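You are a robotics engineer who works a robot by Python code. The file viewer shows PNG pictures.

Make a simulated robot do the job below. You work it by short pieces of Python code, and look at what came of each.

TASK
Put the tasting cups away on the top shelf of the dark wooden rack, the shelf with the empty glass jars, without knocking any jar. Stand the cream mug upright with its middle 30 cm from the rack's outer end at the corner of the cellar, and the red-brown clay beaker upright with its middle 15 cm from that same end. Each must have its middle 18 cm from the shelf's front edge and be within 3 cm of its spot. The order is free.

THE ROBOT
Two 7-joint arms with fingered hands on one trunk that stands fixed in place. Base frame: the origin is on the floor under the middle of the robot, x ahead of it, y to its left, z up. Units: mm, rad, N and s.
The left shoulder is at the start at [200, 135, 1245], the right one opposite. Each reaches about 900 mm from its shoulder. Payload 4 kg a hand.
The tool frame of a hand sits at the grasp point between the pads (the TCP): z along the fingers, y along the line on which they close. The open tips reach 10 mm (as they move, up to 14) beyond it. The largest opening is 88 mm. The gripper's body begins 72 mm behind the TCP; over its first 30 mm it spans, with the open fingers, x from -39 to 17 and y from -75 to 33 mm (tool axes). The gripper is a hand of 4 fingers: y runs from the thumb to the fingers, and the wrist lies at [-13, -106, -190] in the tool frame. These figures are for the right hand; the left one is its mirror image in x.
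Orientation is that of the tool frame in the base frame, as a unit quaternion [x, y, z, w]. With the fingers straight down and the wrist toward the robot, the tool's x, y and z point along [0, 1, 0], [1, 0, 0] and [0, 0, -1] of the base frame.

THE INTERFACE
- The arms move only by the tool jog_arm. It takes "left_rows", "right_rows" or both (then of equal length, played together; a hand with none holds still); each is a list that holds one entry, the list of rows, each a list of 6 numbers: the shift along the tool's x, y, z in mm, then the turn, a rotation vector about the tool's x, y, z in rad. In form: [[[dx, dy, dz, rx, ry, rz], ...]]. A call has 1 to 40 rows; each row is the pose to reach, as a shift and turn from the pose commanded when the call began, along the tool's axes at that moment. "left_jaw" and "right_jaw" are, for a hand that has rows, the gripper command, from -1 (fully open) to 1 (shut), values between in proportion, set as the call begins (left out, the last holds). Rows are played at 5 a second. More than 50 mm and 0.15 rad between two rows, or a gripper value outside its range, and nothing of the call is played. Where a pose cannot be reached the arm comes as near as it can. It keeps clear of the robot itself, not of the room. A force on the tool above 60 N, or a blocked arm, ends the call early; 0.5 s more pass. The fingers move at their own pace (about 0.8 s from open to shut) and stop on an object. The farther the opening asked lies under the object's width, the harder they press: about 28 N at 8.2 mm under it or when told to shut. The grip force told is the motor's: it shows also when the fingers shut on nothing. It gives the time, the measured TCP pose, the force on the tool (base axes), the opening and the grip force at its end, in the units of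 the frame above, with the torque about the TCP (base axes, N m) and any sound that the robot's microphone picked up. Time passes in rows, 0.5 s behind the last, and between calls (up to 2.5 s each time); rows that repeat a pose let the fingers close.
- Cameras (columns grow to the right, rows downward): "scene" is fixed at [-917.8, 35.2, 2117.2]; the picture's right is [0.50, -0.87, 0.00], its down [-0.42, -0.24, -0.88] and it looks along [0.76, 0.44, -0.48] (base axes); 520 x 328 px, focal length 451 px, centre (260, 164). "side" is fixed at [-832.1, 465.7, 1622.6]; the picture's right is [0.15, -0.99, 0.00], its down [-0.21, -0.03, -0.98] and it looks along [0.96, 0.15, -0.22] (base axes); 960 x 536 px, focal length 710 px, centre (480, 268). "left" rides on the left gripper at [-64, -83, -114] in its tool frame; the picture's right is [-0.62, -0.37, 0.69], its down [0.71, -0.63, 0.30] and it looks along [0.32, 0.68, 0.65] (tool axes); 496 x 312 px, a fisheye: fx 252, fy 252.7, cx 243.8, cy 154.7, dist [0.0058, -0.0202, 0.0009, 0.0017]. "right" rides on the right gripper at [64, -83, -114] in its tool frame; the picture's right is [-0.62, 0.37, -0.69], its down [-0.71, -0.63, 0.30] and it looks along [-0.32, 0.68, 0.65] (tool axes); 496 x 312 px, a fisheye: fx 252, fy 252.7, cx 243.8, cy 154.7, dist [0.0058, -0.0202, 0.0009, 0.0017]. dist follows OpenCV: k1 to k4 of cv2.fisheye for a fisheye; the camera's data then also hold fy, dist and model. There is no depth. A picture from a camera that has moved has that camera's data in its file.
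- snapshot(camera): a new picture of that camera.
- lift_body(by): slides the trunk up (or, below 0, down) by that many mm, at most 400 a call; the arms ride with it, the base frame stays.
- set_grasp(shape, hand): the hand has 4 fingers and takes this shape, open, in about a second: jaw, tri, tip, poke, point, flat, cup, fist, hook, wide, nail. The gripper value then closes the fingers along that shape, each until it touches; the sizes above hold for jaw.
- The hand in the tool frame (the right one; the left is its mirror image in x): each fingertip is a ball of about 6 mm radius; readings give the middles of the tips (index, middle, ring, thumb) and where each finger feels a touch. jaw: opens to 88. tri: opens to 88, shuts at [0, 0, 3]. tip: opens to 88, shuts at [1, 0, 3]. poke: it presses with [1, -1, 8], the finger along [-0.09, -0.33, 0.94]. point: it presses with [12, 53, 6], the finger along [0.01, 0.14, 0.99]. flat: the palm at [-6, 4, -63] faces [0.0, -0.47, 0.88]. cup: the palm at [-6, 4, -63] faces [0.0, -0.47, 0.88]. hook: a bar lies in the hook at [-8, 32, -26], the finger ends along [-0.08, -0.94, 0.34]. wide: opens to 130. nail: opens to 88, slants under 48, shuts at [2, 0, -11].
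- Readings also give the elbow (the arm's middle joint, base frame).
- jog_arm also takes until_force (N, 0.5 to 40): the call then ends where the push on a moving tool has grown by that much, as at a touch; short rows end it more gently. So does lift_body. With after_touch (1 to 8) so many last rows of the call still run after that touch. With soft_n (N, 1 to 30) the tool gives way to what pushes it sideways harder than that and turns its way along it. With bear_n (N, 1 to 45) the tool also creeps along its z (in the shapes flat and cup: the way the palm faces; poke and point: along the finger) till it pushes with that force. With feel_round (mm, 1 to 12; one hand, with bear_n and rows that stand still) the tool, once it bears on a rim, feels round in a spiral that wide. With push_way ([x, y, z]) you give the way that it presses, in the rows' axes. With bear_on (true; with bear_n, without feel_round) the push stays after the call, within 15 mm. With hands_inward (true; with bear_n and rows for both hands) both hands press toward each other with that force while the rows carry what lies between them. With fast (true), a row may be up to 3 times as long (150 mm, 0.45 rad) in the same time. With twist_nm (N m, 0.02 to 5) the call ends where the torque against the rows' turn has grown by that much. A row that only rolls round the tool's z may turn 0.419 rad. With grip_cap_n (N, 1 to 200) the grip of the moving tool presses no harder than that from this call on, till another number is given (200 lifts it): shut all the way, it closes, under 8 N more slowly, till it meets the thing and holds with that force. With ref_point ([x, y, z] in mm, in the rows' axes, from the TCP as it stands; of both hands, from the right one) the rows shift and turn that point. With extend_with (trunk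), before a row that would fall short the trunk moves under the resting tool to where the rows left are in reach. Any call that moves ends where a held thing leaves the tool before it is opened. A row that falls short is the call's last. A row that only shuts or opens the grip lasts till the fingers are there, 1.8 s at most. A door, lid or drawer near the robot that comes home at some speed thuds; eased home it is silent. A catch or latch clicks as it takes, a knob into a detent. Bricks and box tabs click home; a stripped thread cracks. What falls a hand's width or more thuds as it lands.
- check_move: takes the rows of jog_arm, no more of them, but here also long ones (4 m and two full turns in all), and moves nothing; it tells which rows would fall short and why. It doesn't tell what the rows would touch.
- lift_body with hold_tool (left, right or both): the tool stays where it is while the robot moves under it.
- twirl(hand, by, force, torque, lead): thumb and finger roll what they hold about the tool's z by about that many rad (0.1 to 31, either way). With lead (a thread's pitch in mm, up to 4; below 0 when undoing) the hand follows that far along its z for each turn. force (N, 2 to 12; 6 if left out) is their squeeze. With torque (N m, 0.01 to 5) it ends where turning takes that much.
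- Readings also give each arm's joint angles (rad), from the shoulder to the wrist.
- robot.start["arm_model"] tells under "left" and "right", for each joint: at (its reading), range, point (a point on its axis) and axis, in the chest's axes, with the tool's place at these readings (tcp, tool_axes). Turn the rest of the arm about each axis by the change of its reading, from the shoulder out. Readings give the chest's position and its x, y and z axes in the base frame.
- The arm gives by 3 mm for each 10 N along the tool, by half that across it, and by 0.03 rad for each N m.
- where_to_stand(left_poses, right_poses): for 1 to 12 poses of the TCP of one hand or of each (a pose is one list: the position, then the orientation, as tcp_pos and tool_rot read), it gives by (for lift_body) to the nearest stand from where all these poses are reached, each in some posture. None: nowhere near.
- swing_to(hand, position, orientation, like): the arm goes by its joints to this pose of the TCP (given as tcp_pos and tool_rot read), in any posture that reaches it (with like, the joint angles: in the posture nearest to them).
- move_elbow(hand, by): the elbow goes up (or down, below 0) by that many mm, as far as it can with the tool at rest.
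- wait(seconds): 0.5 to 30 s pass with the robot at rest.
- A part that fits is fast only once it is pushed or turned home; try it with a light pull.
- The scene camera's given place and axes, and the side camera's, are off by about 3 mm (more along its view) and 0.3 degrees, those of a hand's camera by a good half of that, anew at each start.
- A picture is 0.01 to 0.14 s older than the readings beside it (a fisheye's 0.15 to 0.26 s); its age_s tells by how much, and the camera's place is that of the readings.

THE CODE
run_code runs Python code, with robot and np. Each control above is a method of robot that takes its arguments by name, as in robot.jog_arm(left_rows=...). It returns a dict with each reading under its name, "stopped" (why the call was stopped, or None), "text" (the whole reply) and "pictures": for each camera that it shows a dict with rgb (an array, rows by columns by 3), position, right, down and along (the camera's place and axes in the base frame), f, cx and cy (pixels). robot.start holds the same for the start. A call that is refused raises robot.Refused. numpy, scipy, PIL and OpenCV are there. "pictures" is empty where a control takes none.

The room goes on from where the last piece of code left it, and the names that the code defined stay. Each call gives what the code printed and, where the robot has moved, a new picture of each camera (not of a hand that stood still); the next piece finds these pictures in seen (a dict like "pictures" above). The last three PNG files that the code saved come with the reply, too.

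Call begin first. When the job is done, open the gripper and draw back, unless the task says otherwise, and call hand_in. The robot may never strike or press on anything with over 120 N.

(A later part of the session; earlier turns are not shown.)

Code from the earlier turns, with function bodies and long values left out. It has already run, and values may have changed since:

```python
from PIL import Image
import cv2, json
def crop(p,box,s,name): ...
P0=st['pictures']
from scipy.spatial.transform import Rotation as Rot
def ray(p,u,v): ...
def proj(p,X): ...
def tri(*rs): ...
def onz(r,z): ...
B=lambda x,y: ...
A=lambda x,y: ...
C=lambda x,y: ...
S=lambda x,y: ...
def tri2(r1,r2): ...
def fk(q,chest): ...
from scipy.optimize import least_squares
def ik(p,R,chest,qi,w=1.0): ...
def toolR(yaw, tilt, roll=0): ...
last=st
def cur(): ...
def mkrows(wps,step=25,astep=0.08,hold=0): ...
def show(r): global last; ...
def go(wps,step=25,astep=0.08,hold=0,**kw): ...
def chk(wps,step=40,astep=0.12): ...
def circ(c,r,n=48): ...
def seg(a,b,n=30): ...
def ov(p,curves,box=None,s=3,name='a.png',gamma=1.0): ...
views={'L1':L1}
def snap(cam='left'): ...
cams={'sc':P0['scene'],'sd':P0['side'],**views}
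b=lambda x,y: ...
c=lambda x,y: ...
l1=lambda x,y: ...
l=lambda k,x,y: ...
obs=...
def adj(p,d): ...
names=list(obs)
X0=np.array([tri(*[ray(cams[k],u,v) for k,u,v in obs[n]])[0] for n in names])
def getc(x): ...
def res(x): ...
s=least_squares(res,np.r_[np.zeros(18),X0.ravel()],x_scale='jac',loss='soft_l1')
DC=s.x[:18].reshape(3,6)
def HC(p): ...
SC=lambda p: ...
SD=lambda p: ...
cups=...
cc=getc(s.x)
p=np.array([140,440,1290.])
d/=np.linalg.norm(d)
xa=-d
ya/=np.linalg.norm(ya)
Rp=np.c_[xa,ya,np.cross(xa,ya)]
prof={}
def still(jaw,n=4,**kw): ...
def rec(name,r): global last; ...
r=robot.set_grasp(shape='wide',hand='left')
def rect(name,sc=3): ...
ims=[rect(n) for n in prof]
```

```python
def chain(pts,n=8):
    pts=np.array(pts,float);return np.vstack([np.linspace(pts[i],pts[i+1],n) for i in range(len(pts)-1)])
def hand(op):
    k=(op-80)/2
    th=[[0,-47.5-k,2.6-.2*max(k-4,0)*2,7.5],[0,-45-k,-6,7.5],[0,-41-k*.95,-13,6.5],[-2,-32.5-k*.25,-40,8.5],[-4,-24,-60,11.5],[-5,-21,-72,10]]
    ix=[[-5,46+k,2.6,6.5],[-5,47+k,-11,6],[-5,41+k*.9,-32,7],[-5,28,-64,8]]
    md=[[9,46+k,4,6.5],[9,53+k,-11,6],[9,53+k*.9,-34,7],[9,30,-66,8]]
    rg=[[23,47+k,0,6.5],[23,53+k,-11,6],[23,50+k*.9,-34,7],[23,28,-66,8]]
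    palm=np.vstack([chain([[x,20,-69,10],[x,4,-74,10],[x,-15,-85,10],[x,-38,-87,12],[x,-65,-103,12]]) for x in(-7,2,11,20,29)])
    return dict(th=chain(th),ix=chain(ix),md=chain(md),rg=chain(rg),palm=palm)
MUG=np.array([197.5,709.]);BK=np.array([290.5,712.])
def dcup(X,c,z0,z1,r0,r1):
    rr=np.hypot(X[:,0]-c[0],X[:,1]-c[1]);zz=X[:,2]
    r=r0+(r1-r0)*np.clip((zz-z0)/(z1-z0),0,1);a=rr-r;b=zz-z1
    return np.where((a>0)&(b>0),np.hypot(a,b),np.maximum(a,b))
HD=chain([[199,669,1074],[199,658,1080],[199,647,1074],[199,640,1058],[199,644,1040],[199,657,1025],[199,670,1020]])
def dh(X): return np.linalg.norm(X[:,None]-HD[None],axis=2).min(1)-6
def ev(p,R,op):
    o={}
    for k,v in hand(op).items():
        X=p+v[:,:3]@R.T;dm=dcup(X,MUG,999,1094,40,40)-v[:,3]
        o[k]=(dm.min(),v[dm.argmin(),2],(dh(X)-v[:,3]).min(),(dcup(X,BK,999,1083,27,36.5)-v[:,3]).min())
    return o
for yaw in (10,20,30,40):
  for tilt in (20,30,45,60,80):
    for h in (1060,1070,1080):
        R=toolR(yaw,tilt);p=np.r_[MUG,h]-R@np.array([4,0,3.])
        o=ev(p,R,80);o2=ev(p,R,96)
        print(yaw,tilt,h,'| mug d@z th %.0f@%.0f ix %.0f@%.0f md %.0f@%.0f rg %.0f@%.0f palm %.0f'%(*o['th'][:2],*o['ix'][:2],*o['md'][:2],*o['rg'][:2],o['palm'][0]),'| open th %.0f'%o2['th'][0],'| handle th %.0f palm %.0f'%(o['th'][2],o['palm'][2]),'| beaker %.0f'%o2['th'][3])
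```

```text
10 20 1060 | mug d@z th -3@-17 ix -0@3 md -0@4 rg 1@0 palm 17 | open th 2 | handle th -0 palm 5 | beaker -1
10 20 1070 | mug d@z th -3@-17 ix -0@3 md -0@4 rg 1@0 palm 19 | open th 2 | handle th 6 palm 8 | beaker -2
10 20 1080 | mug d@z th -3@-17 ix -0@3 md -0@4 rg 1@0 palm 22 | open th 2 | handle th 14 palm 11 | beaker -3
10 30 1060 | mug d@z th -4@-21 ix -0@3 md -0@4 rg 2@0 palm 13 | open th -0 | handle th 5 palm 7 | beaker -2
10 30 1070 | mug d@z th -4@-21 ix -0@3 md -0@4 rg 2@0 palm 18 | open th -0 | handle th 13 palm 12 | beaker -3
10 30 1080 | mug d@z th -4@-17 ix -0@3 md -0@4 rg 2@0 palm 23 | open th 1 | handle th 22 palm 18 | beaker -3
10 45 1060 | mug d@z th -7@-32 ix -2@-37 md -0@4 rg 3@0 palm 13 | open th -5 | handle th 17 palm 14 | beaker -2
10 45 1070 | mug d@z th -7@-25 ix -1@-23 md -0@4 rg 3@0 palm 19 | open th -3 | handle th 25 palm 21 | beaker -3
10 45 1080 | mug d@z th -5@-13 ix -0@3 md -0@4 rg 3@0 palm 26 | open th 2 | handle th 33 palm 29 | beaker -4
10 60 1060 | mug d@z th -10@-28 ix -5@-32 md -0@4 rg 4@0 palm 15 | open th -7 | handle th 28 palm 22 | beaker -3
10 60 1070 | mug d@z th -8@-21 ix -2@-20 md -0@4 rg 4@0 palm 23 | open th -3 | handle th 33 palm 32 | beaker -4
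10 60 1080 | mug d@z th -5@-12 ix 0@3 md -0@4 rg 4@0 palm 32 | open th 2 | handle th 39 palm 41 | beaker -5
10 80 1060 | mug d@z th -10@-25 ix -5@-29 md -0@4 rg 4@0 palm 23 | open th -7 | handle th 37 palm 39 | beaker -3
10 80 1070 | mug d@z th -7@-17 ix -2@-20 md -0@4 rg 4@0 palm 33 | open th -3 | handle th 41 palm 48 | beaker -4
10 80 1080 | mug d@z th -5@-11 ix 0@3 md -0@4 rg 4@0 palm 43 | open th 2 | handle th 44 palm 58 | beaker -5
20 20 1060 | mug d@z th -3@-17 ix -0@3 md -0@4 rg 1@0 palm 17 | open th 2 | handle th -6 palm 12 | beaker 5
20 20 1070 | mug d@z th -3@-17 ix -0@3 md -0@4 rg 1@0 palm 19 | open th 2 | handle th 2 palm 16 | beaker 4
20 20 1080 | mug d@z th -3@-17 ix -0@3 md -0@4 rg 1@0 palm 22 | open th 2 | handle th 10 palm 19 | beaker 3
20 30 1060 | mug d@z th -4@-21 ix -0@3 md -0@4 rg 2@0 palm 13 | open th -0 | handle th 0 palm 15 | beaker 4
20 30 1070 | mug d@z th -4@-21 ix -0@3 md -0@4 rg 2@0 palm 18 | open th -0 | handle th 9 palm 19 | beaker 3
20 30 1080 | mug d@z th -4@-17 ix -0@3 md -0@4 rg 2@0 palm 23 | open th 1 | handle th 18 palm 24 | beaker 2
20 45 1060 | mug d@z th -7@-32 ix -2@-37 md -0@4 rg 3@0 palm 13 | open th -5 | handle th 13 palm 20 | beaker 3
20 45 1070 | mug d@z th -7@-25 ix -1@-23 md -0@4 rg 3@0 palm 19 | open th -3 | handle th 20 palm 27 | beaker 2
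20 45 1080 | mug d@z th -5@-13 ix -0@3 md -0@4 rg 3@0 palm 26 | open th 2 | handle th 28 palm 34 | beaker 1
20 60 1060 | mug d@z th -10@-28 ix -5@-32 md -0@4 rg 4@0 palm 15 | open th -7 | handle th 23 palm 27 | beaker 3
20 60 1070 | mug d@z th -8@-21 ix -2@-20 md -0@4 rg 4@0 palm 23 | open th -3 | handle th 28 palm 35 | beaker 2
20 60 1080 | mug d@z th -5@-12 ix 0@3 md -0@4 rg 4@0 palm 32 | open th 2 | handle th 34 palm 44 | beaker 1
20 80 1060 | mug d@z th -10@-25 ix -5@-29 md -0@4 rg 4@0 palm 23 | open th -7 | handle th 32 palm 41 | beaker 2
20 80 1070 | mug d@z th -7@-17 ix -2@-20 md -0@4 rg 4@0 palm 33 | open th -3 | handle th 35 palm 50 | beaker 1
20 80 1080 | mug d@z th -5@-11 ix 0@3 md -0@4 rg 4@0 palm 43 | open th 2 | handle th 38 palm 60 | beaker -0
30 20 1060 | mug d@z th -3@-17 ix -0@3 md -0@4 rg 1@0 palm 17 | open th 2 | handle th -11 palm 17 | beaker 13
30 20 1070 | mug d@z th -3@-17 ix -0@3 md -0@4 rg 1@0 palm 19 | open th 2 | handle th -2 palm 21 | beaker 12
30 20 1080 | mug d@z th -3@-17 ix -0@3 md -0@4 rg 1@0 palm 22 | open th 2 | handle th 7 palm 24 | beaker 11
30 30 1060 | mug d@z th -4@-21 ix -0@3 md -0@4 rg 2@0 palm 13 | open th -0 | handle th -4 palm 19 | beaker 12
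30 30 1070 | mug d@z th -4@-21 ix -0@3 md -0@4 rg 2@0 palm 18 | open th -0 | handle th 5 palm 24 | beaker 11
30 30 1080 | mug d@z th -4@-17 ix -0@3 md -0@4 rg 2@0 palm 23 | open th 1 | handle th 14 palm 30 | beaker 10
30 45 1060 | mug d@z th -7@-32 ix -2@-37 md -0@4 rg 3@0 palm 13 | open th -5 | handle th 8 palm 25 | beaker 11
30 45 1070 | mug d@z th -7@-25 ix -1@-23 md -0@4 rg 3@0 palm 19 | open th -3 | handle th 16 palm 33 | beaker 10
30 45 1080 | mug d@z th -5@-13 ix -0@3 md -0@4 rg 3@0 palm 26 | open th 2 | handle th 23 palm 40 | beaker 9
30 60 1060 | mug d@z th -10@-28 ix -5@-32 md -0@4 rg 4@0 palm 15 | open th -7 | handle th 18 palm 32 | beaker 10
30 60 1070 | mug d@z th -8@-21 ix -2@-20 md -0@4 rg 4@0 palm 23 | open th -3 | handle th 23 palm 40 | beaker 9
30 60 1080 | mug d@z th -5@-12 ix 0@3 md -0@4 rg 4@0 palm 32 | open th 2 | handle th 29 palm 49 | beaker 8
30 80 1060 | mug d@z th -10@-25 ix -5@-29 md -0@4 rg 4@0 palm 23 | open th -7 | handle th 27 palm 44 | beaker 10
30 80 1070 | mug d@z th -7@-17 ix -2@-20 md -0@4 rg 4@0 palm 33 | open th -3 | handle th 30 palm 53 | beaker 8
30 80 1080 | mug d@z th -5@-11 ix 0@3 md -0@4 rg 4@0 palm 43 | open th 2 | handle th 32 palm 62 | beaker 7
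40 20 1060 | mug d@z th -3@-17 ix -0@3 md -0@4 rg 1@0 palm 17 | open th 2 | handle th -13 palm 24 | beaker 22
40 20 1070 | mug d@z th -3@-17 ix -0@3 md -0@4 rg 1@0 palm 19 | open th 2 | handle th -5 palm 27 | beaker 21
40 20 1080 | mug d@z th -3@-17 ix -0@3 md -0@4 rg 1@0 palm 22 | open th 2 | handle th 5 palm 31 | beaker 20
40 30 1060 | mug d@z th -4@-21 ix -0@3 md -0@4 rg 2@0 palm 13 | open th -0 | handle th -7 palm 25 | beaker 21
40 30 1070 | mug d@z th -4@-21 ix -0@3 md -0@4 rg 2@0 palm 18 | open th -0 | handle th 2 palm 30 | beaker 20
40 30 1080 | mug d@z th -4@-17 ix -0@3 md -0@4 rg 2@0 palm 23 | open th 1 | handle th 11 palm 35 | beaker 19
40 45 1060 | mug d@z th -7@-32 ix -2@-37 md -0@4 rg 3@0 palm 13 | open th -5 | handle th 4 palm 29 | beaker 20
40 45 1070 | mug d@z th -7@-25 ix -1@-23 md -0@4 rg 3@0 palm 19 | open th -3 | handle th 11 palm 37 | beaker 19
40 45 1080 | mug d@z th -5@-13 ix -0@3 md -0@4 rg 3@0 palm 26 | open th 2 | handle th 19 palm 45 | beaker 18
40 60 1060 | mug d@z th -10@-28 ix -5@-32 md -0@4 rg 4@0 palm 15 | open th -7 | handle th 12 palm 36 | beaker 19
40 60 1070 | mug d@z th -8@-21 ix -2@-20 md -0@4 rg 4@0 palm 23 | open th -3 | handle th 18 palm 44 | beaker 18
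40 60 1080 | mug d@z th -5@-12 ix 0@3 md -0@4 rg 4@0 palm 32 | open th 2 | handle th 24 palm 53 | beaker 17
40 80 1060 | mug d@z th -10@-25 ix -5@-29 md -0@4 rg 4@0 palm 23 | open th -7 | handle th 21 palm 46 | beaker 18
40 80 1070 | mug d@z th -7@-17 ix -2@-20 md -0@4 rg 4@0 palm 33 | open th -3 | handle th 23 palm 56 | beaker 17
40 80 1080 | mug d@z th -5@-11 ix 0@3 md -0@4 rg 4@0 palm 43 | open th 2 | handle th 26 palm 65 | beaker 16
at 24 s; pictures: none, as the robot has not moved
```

```python
views['L5']=prof['jaw-1'][1]
Rg=toolR(32,33,5);pg=np.r_[MUG,1072]-Rg@np.array([4,0,4.])
for op in(80,100): print(op,{k:np.round(v,0).tolist() for k,v in ev(pg,Rg,op).items()})
for back in (10,25,50,75,100): print(back,{k:np.round(v,0).tolist() for k,v in ev(pg-back*Rg[:,2],Rg,100).items()})
pre=pg-150*Rg[:,2];print(pg,pre)
w=[([190,460,1190],toolR(55,55))]
chk(w);r=go(w,left_jaw=-0.55)
w=[(pre+[0,-60,0],Rg)]
chk(w);r=go(w)
```

```text
80 {'th': [-3.0, -21.0, 6.0, 18.0], 'ix': [-1.0, 3.0, 53.0, 88.0], 'md': [-0.0, 4.0, 53.0, 93.0], 'rg': [3.0, 0.0, 51.0, 100.0], 'palm': [20.0, -69.0, 29.0, 92.0]}
100 {'th': [1.0, -32.0, 6.0, 16.0], 'ix': [8.0, -23.0, 54.0, 97.0], 'md': [10.0, 4.0, 53.0, 101.0], 'rg': [13.0, 0.0, 51.0, 109.0], 'palm': [20.0, -69.0, 29.0, 92.0]}
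10 {'th': [7.0, -25.0, 9.0, 23.0], 'ix': [9.0, 3.0, 59.0, 100.0], 'md': [10.0, 4.0, 58.0, 104.0], 'rg': [15.0, 0.0, 56.0, 112.0], 'palm': [30.0, -69.0, 39.0, 101.0]}
25 {'th': [15.0, -3.0, 14.0, 35.0], 'ix': [11.0, 3.0, 67.0, 106.0], 'md': [14.0, 4.0, 68.0, 109.0], 'rg': [20.0, 0.0, 66.0, 117.0], 'palm': [45.0, -69.0, 54.0, 116.0]}
50 {'th': [27.0, 0.0, 22.0, 58.0], 'ix': [24.0, 3.0, 74.0, 119.0], 'md': [24.0, 4.0, 71.0, 121.0], 'rg': [32.0, 0.0, 72.0, 129.0], 'palm': [69.0, -69.0, 77.0, 140.0]}
75 {'th': [45.0, 0.0, 35.0, 82.0], 'ix': [43.0, 3.0, 83.0, 134.0], 'md': [42.0, 4.0, 80.0, 136.0], 'rg': [48.0, 0.0, 82.0, 143.0], 'palm': [94.0, -69.0, 100.0, 165.0]}
100 {'th': [66.0, 0.0, 55.0, 106.0], 'ix': [64.0, 3.0, 95.0, 152.0], 'md': [63.0, 4.0, 92.0, 153.0], 'rg': [68.0, 0.0, 95.0, 160.0], 'palm': [119.0, -69.0, 123.0, 189.0]}
[ 197.17  707.81 1077.52] [ 130.5   601.13 1159.22]
every row is in reach
left fingertips at the last pose, as now bent (base frame): [[171.0, 494.0, 1192.0], [161.0, 488.0, 1184.0], [150.0, 480.0, 1178.0], [212.0, 428.0, 1188.0]]
t 28.2 stopped None
 pos [188.5, 458.6, 1190.9] rot [-0.287, 0.91, 0.091, 0.285] F [-0.5, -0.6, 0.2] T [0.01, 0.01, 0.0] w 100.8 grip 0.1
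 q [1.281, -0.394, -0.276, 1.475, -0.072, 1.189, 0.805] elbow [159.3, 37.5, 1161.8] chest [200.4, 1.2, 812.5]
 extra {"left joints allow a turn about the tool's z of": [0.175, -1.047]}
every row is in reach
left fingertips at the last pose, as now bent (base frame): [[87.0, 574.0, 1168.0], [81.0, 570.0, 1156.0], [75.0, 562.0, 1146.0], [175.0, 508.0, 1156.0]]
t 30.7 stopped None
 pos [128.2, 540.6, 1159.0] rot [-0.391, 0.786, 0.249, 0.409] F [0.5, -0.8, 1.2] T [-0.02, 0.03, 0.04] w 100.8 grip 0.1
 q [1.456, -0.386, -0.278, 1.796, -0.084, 0.548, 1.122] elbow [178.2, 35.1, 1161.8] chest [200.4, 1.2, 812.5]
 extra {"left joints allow a turn about the tool's z of": [0.175, -2.094]}
at 31 s; pictures: scene, left, side
```

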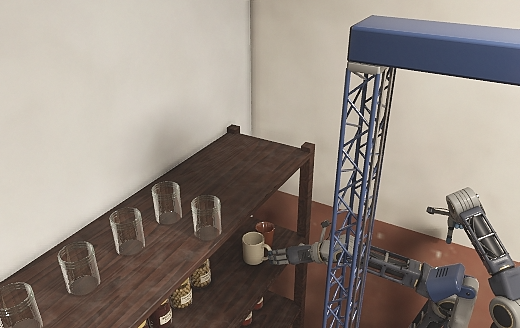

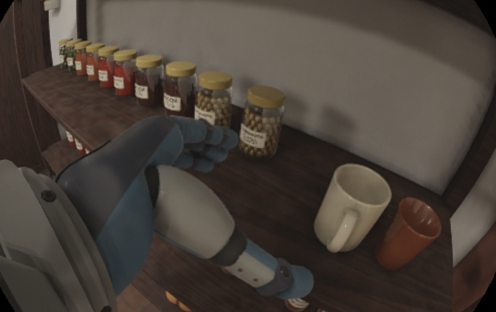

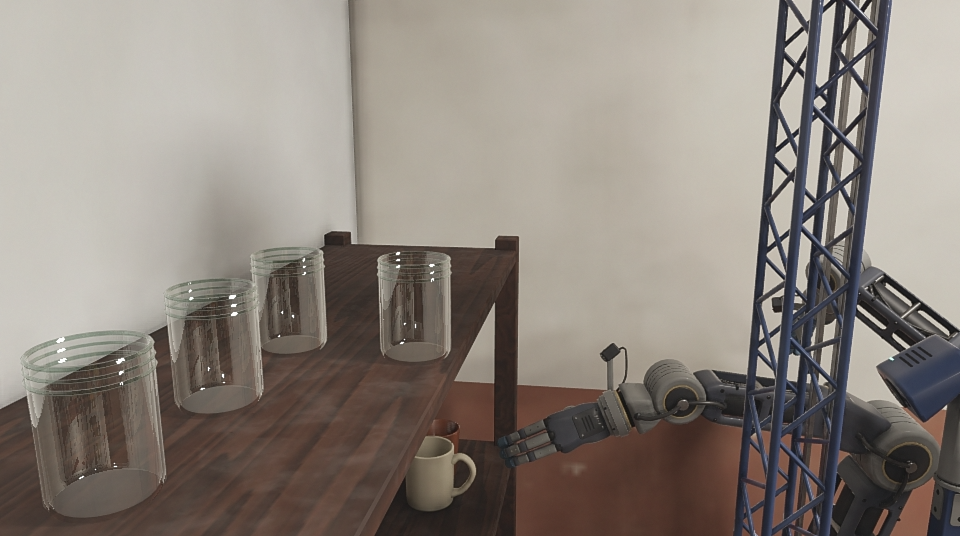

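```python
views['L6']=snap()
w=[(pg-110*Rg[:,2],Rg),(pg-70*Rg[:,2],Rg)]
chk(w+[(pg,Rg)]);r=go(w,step=15,hold=2,until_force=8)
views['L7']=snap()
cups=[circ([*MUG,1094],40,40),circ([*MUG,1001],39,40),circ([*BK,1083],36.5,40),circ([*BK,1000],27,40)]
ov(HC(views['L6']),cups,(290,140,470,290),6,'a.png',0.7)
ov(HC(views['L7']),cups,(200,110,450,312),5,'b.png',0.7)
```

```text
every row is in reach
left fingertips at the last pose, as now bent (base frame): [[155.0, 742.0, 1087.0], [150.0, 737.0, 1075.0], [143.0, 729.0, 1065.0], [244.0, 676.0, 1075.0]]
t 36.6 stopped None
 pos [168.4, 660.7, 1115.2] rot [-0.395, 0.785, 0.25, 0.408] F [0.6, 0.0, 0.6] T [0.0, -0.01, 0.0] w 100.8 grip 0.0
 q [1.485, -0.089, -0.171, 1.7, -0.199, 0.368, 1.342] elbow [193.4, 140.9, 1177.5] chest [200.5, 1.3, 812.5]
 extra {'left_mean force': [-0.35, -0.27, 0.0], 'right_mean force': [-0.09, -0.13, -0.14], "left joints allow a turn about the tool's z of": [0.175, -2.269]}
at 37 s; pictures: scene, left, side, a.png, b.png
```

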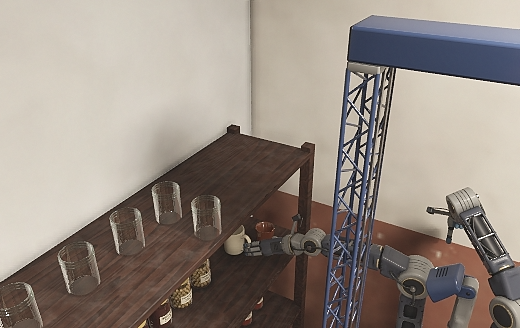

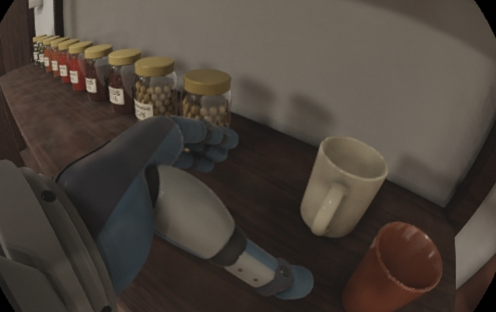

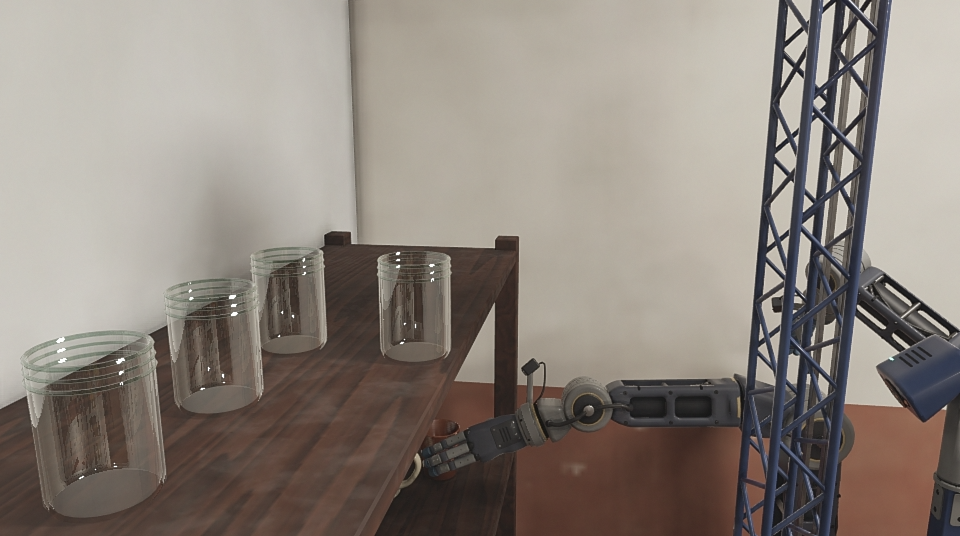

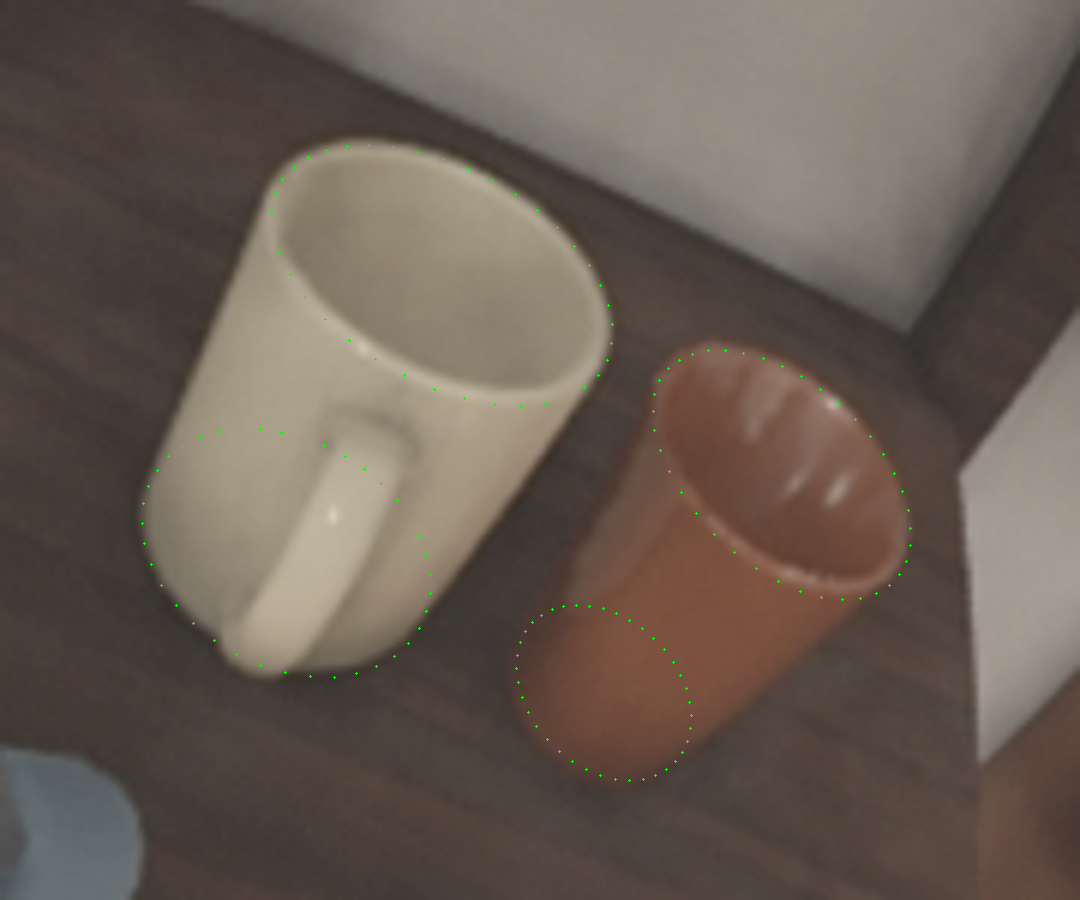

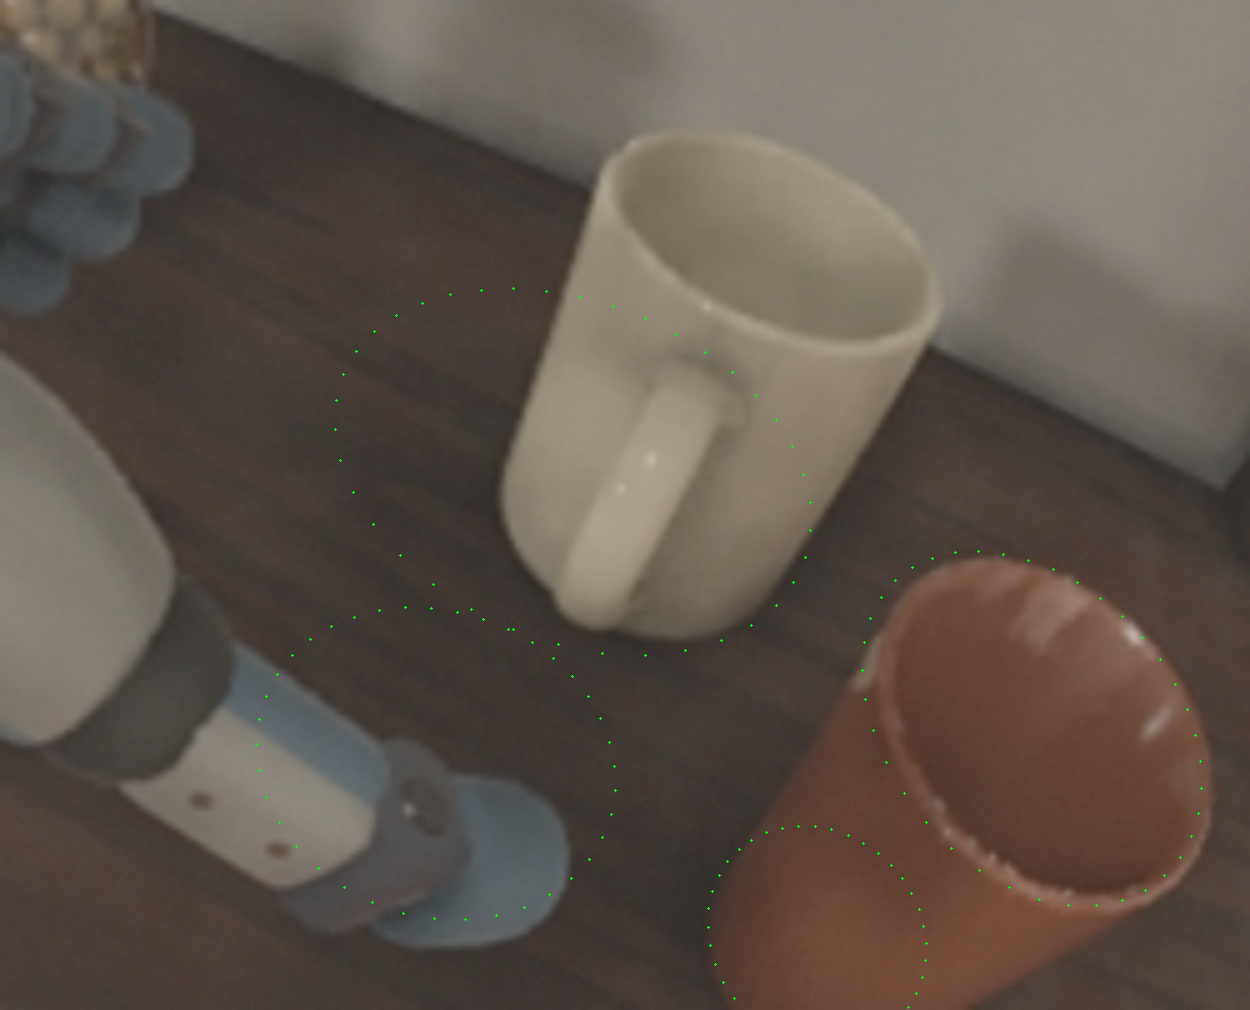

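```python
print(r['text'])
r=show(robot.wait(seconds=2))
views['L8']=snap();sc8=snap('scene');sd8=snap('side')
print('diff',np.abs(views['L8']['rgb'].astype(int)-views['L7']['rgb']).mean(),np.abs(cv2.GaussianBlur(views['L8']['rgb'].astype(float)-views['L7']['rgb'],(5,5),0)).max())
def fitcirc(p,uv,z):
    X=np.array([onz(ray(p,u,v),z) for u,v in uv])[:,:2]
    s=least_squares(lambda c:np.linalg.norm(X-c[:2],axis=1)-c[2],np.r_[X.mean(0),35]);return s.x.round(1),np.abs(s.fun).max().round(1)
pts=np.array([(600,185),(630,143),(700,131),(790,150),(870,195),(925,250),(941,300),(915,343),(850,355),(770,340),(690,300),(625,240)])/5+[200,110]
m,e=fitcirc(HC(views['L7']),pts,1094);print(m,e)
cups=[circ([*m[:2],1094],40,40),circ([*m[:2],1001],39,40),circ([*BK,1083],36.5,40),circ([*BK,1000],27,40)]
ov(HC(views['L8']),cups,(200,110,450,312),5,'b.png',0.7)
ov(SC(sc8),cups,(200,200,310,280),10,'a.png',0.7)
```

```text
t: 36.6
left_tcp_pos: [168.4, 660.7, 1115.2]
left_tool_rot: [-0.395, 0.785, 0.25, 0.408]
left_wrist_force: [0.6, 0.0, 0.6]
left_mean force: [-0.35, -0.27, 0.0]
left_wrist_torque: [0.0, -0.01, 0.0]
left_gripper_width: 100.8
left_finger_force: 0.0
left_shape: wide
left_fingertips: [[-5.2, 55.3, -0.6], [8.5, 56.4, -0.4], [22.7, 56.1, -3.0], [-0.3, -56.0, -2.0]]
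left_joint angles: [1.485, -0.089, -0.171, 1.7, -0.199, 0.368, 1.342]
left_elbow: [193.4, 140.9, 1177.5]
right_tcp_pos: [453.9, 83.1, 1187.7]
right_tool_rot: [0.707, 0.707, 0.0, -0.001]
right_wrist_force: [-0.7, -0.1, 0.2]
right_mean force: [-0.09, -0.13, -0.14]
right_wrist_torque: [-0.02, 0.0, 0.02]
right_gripper_width: 87.5
right_finger_force: 0.0
right_shape: jaw
right_fingertips: [[4.9, 49.1, 2.0], [-9.0, 50.9, 2.2], [-23.4, 49.5, 0.0], [-0.1, -50.4, 1.4]]
right_joint angles: [-0.63, -0.101, 0.265, 1.107, -0.468, 1.684, 0.738]
right_elbow: [194.9, -128.3, 1179.9]
left joints allow a turn about the tool's z of: [0.175, -2.269]
trunk travel left (down, up): [-270.0, 500.0]
chest position: [200.5, 1.3, 812.5]
chest axes: [[1.0, 0.0, -0.0008], [0.0, 1.0, -0.0003], [0.0008, 0.0003, 1.0]]
t 38.6 stopped None
 pos [168.4, 660.6, 1115.5] rot [-0.395, 0.785, 0.25, 0.408] F [-0.1, -0.5, 0.3] T [0.03, -0.02, 0.0] w 100.8 grip 0.0
 q [1.485, -0.091, -0.171, 1.7, -0.199, 0.368, 1.342] elbow [191.4, 142.5, 1176.8] chest [200.5, 1.3, 812.5]
 extra {'left_mean force': [-0.02, -0.11, 0.03], 'right_mean force': [0.09, 0.08, -0.07]}
diff 3.026929108078302 35.94140625
[212.1 799.4  39.9] 0.5
at 39 s; pictures: scene, side, b.png, a.png
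```

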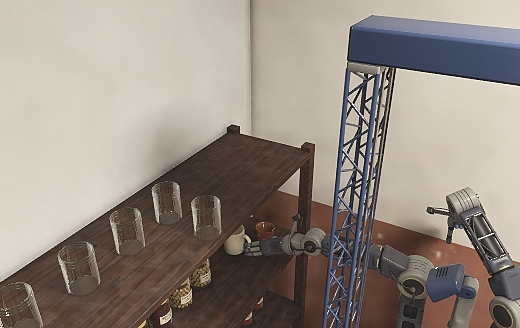

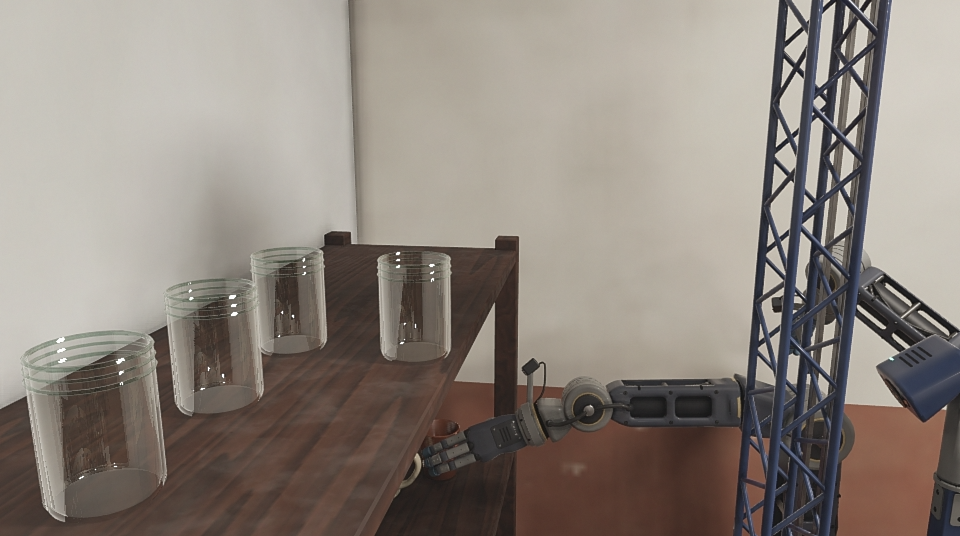

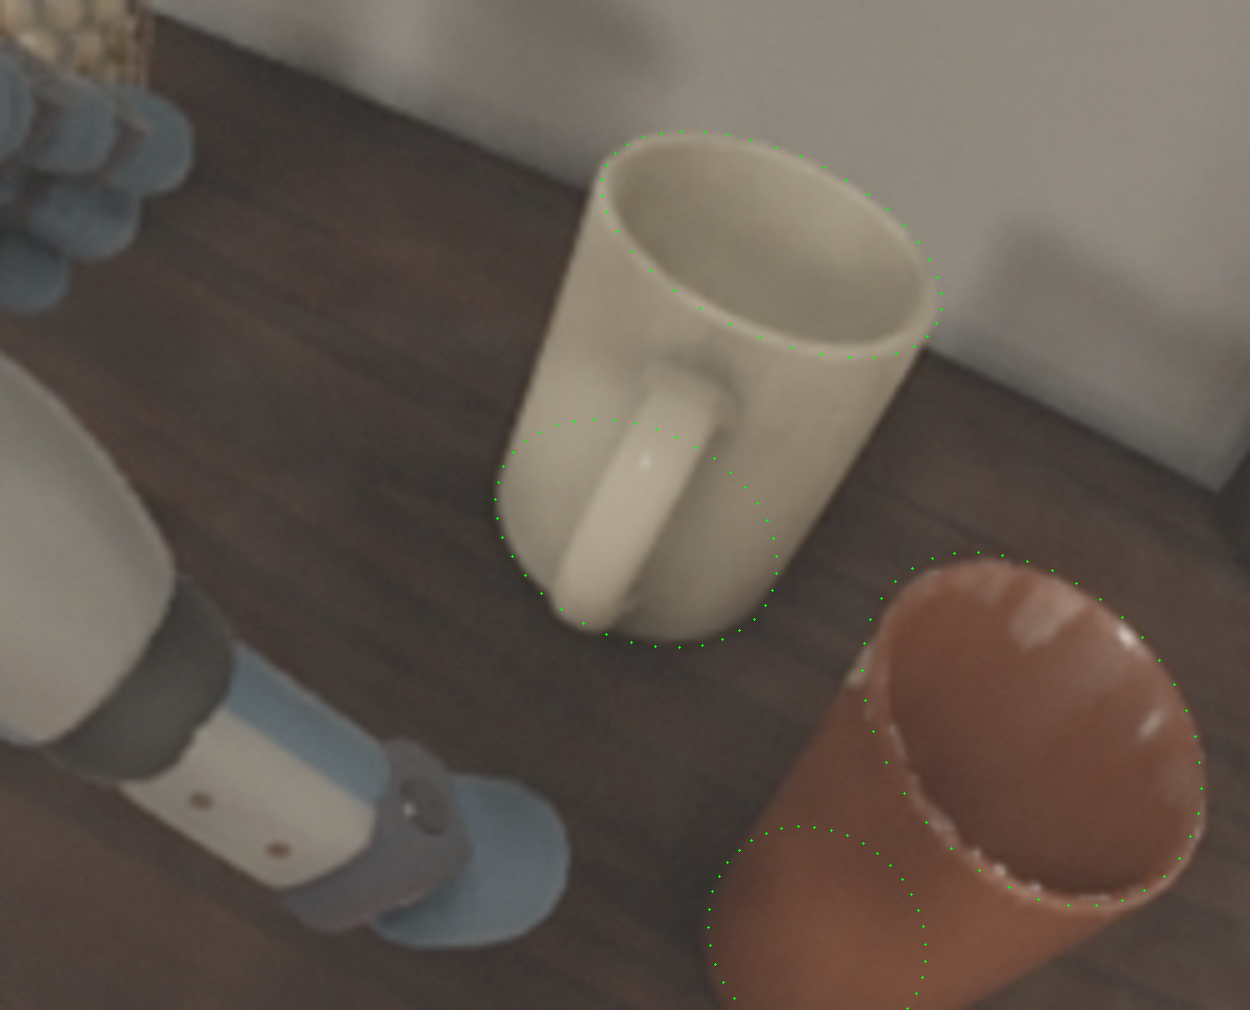

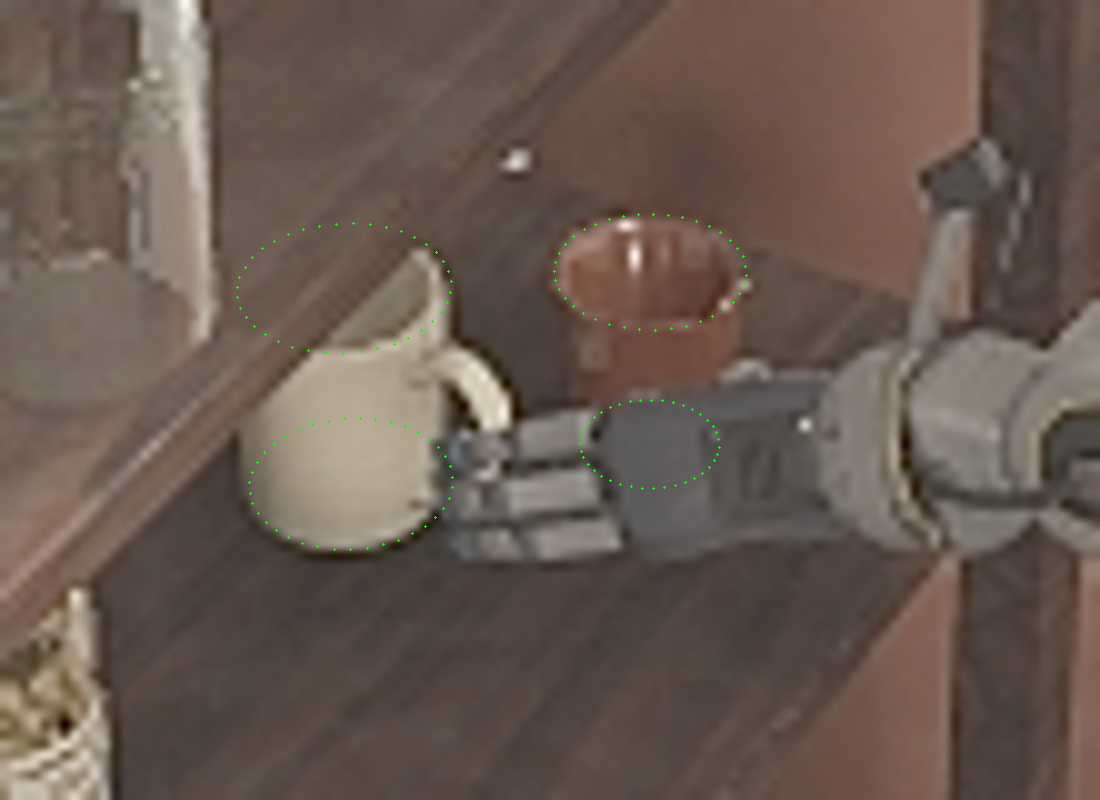

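```python
MUG=np.array([211.5,799.])
hp=[(685,385),(645,470),(590,590)]
print([onz(ray(HC(views['L8']),200+x/5,110+y/5),z) for (x,y),z in zip(hp,[1082,1079,1045])])
HD=HD+[14,90,0]
_h=hand
def hand(op):
    d=_h(op);d['flange']=chain([[13,-48,-113,12],[13,-60,-128,34],[13,-80,-155,30],[13,-106,-190,45]]);return d
for yaw,tilt in [(15,30),(20,30),(25,30),(25,33),(30,33),(35,33)]:
    R=toolR(yaw,tilt,5);p=np.r_[MUG,1072]-R@np.array([4,0,4.])
    o=ev(p,R,100);o8=ev(p,R,80)
    print(yaw,tilt,'handle',{k:round(v[2]) for k,v in o8.items() if k in('th','palm')},'beaker',{k:round(v[3]) for k,v in o.items() if k in('th','palm','flange')},
      'path beaker',min(min(v[3] for v in ev(p-b_*R[:,2],R,100).values()) for b_ in range(0,120,10)).round())
```

```text
[array([ 207.6,  752.2, 1082. ]), array([ 207.8,  728.5, 1079. ]), array([ 208.6,  729. , 1045. ])]
15 30 handle {'th': 11, 'palm': 18} beaker {'th': 24, 'palm': 14, 'flange': 20} path beaker 8.0
20 30 handle {'th': 9, 'palm': 22} beaker {'th': 23, 'palm': 23, 'flange': 27} path beaker 9.0
25 30 handle {'th': 7, 'palm': 24} beaker {'th': 21, 'palm': 32, 'flange': 35} path beaker 10.0
25 33 handle {'th': 9, 'palm': 25} beaker {'th': 21, 'palm': 33, 'flange': 37} path beaker 11.0
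30 33 handle {'th': 7, 'palm': 28} beaker {'th': 20, 'palm': 42, 'flange': 45} path beaker 12.0
35 33 handle {'th': 5, 'palm': 30} beaker {'th': 18, 'palm': 50, 'flange': 53} path beaker 13.0
at 39 s; pictures: none, as the robot has not moved
```

```python
Rg=toolR(26,33,5);pg=np.r_[MUG,1072]-Rg@np.array([4,1.5,4.]);print(pg)
w=[(pg-70*Rg[:,2],Rg),(pg-45*Rg[:,2],Rg)]
chk(w+[(pg,Rg)]);r=go(w,step=10,hold=2,until_force=4,left_jaw=-0.62)
views['L9']=snap()
def handpts(op):
    p,R=cur();return [p+v[:,:3]@R.T for k,v in hand(op).items() if k in('th','ix','md','rg')]
cups=[circ([*MUG,1094],40,40),circ([*MUG,1001],39,40),circ([*BK,1083],36.5,40),circ([*BK,1000],27,40)]
ov(HC(views['L9']),cups+handpts(104)+[HD],(130,100,400,312),5,'b.png',0.7)
```

```text
[ 212.61  797.06 1077.41]
every row is in reach
left fingertips at the last pose, as now bent (base frame): [[165.0, 824.0, 1087.0], [160.0, 819.0, 1075.0], [155.0, 810.0, 1065.0], [260.0, 767.0, 1075.0]]
t 43.6 stopped None
 pos [195.6, 762.1, 1104.1] rot [-0.431, 0.766, 0.271, 0.391] F [0.1, 1.3, 0.1] T [0.02, 0.01, -0.02] w 105.5 grip 0.1
 q [1.398, 0.201, -0.173, 1.398, -0.534, 0.452, 1.758] elbow [209.6, 243.0, 1160.8] chest [201.7, -1.0, 813.0]
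 extra {'left_mean force': [0.17, 0.31, 0.08], 'right_mean force': [0.27, 0.25, -0.26], "left joints allow a turn about the tool's z of": [2.967, -1.047]}
at 44 s; pictures: scene, left, side, b.png
```

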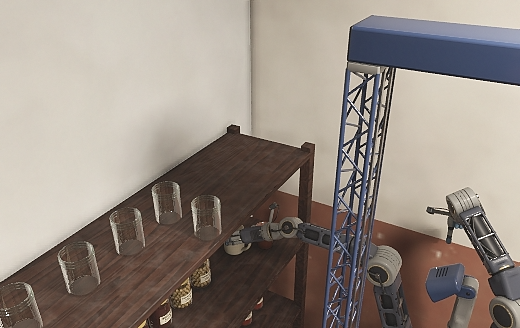

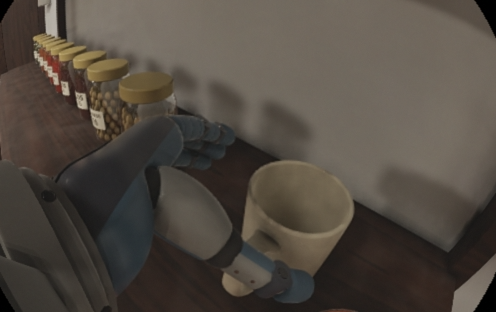

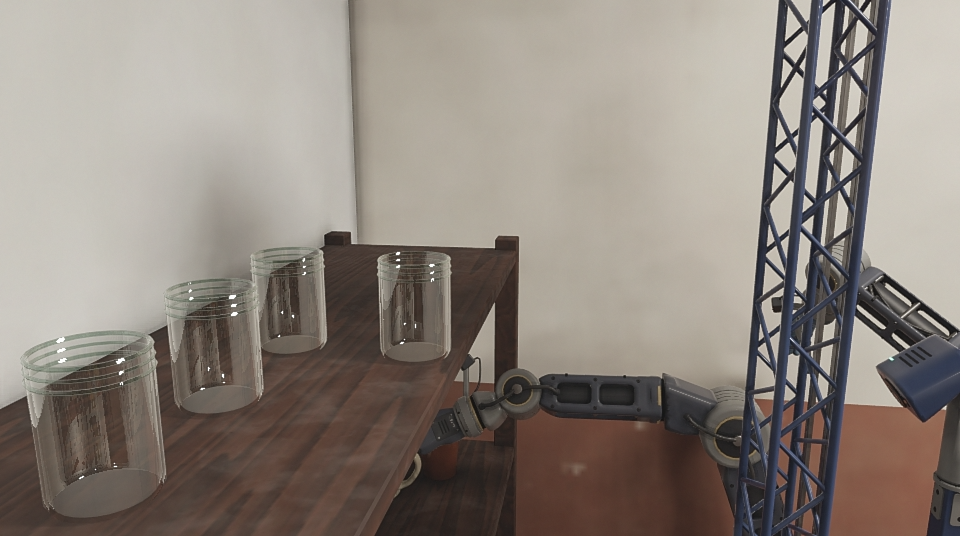

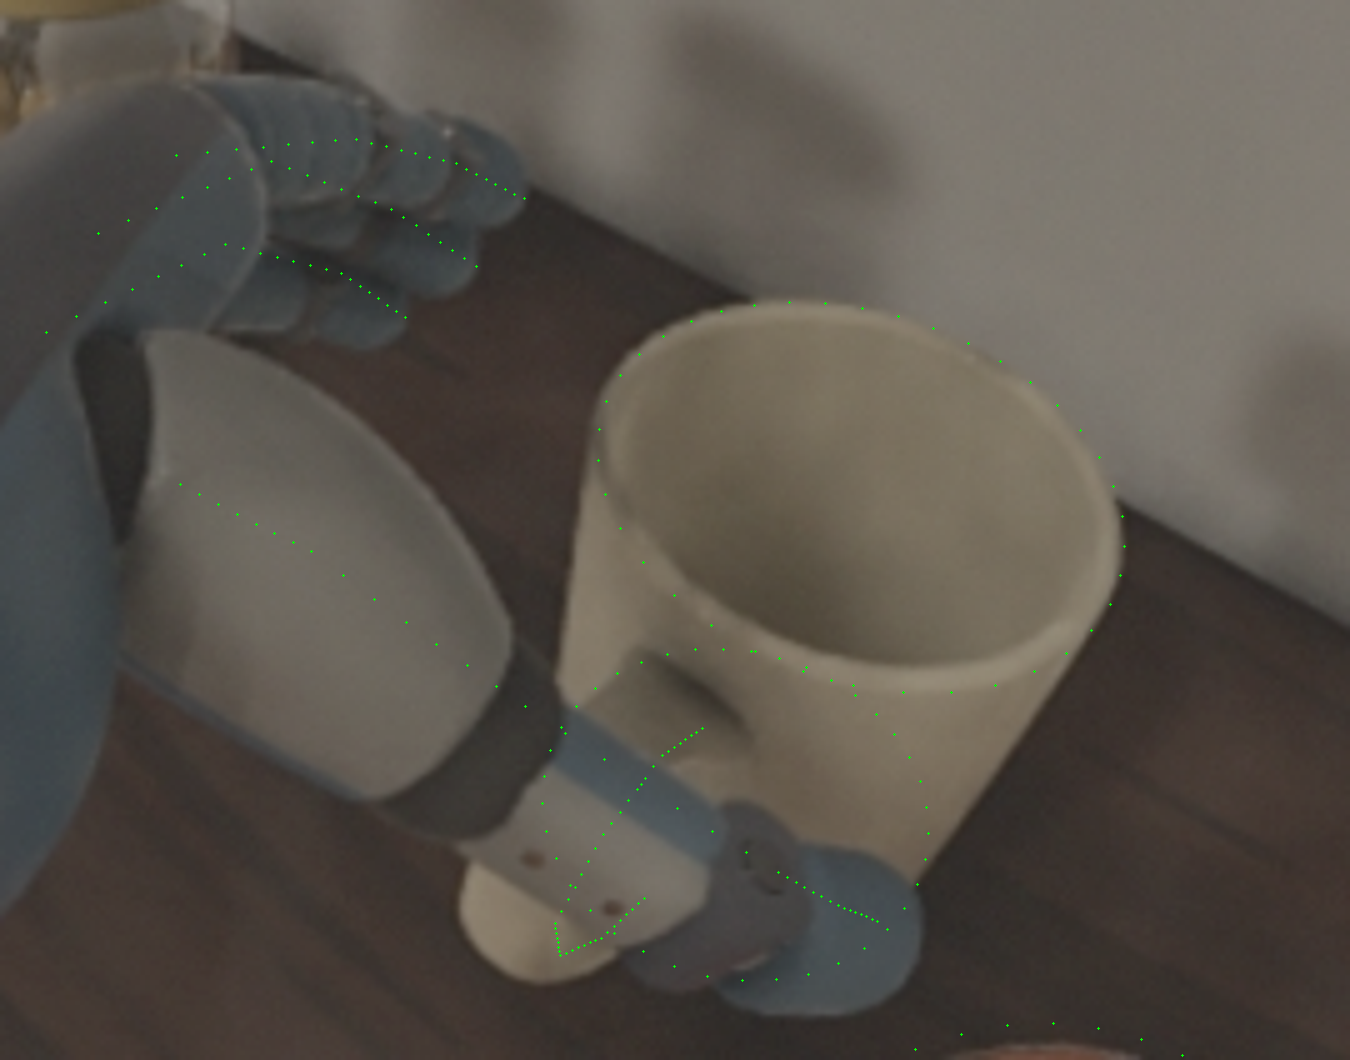

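```python
r=go([(pg,Rg)],step=4,hold=3,until_force=2.5)
views['L10']=snap()
ov(HC(views['L10']),cups+handpts(104),(130,100,400,312),5,'b.png',0.7)
```

```text
t 46.8 stopped None
 pos [211.9, 796.9, 1076.4] rot [-0.432, 0.765, 0.271, 0.394] F [-0.3, 0.0, -0.3] T [0.01, -0.01, 0.02] w 105.5 grip 0.1
 q [1.4, 0.302, -0.145, 1.344, -0.625, 0.428, 1.874] elbow [220.4, 274.5, 1146.3] chest [201.7, -1.0, 813.1]
 extra {'left_mean force': [0.21, -0.07, 0.03], 'right_mean force': [0.21, 0.19, -0.04], "left joints allow a turn about the tool's z of": [2.793, -1.047]}
at 47 s; pictures: scene, left, side, b.png
```

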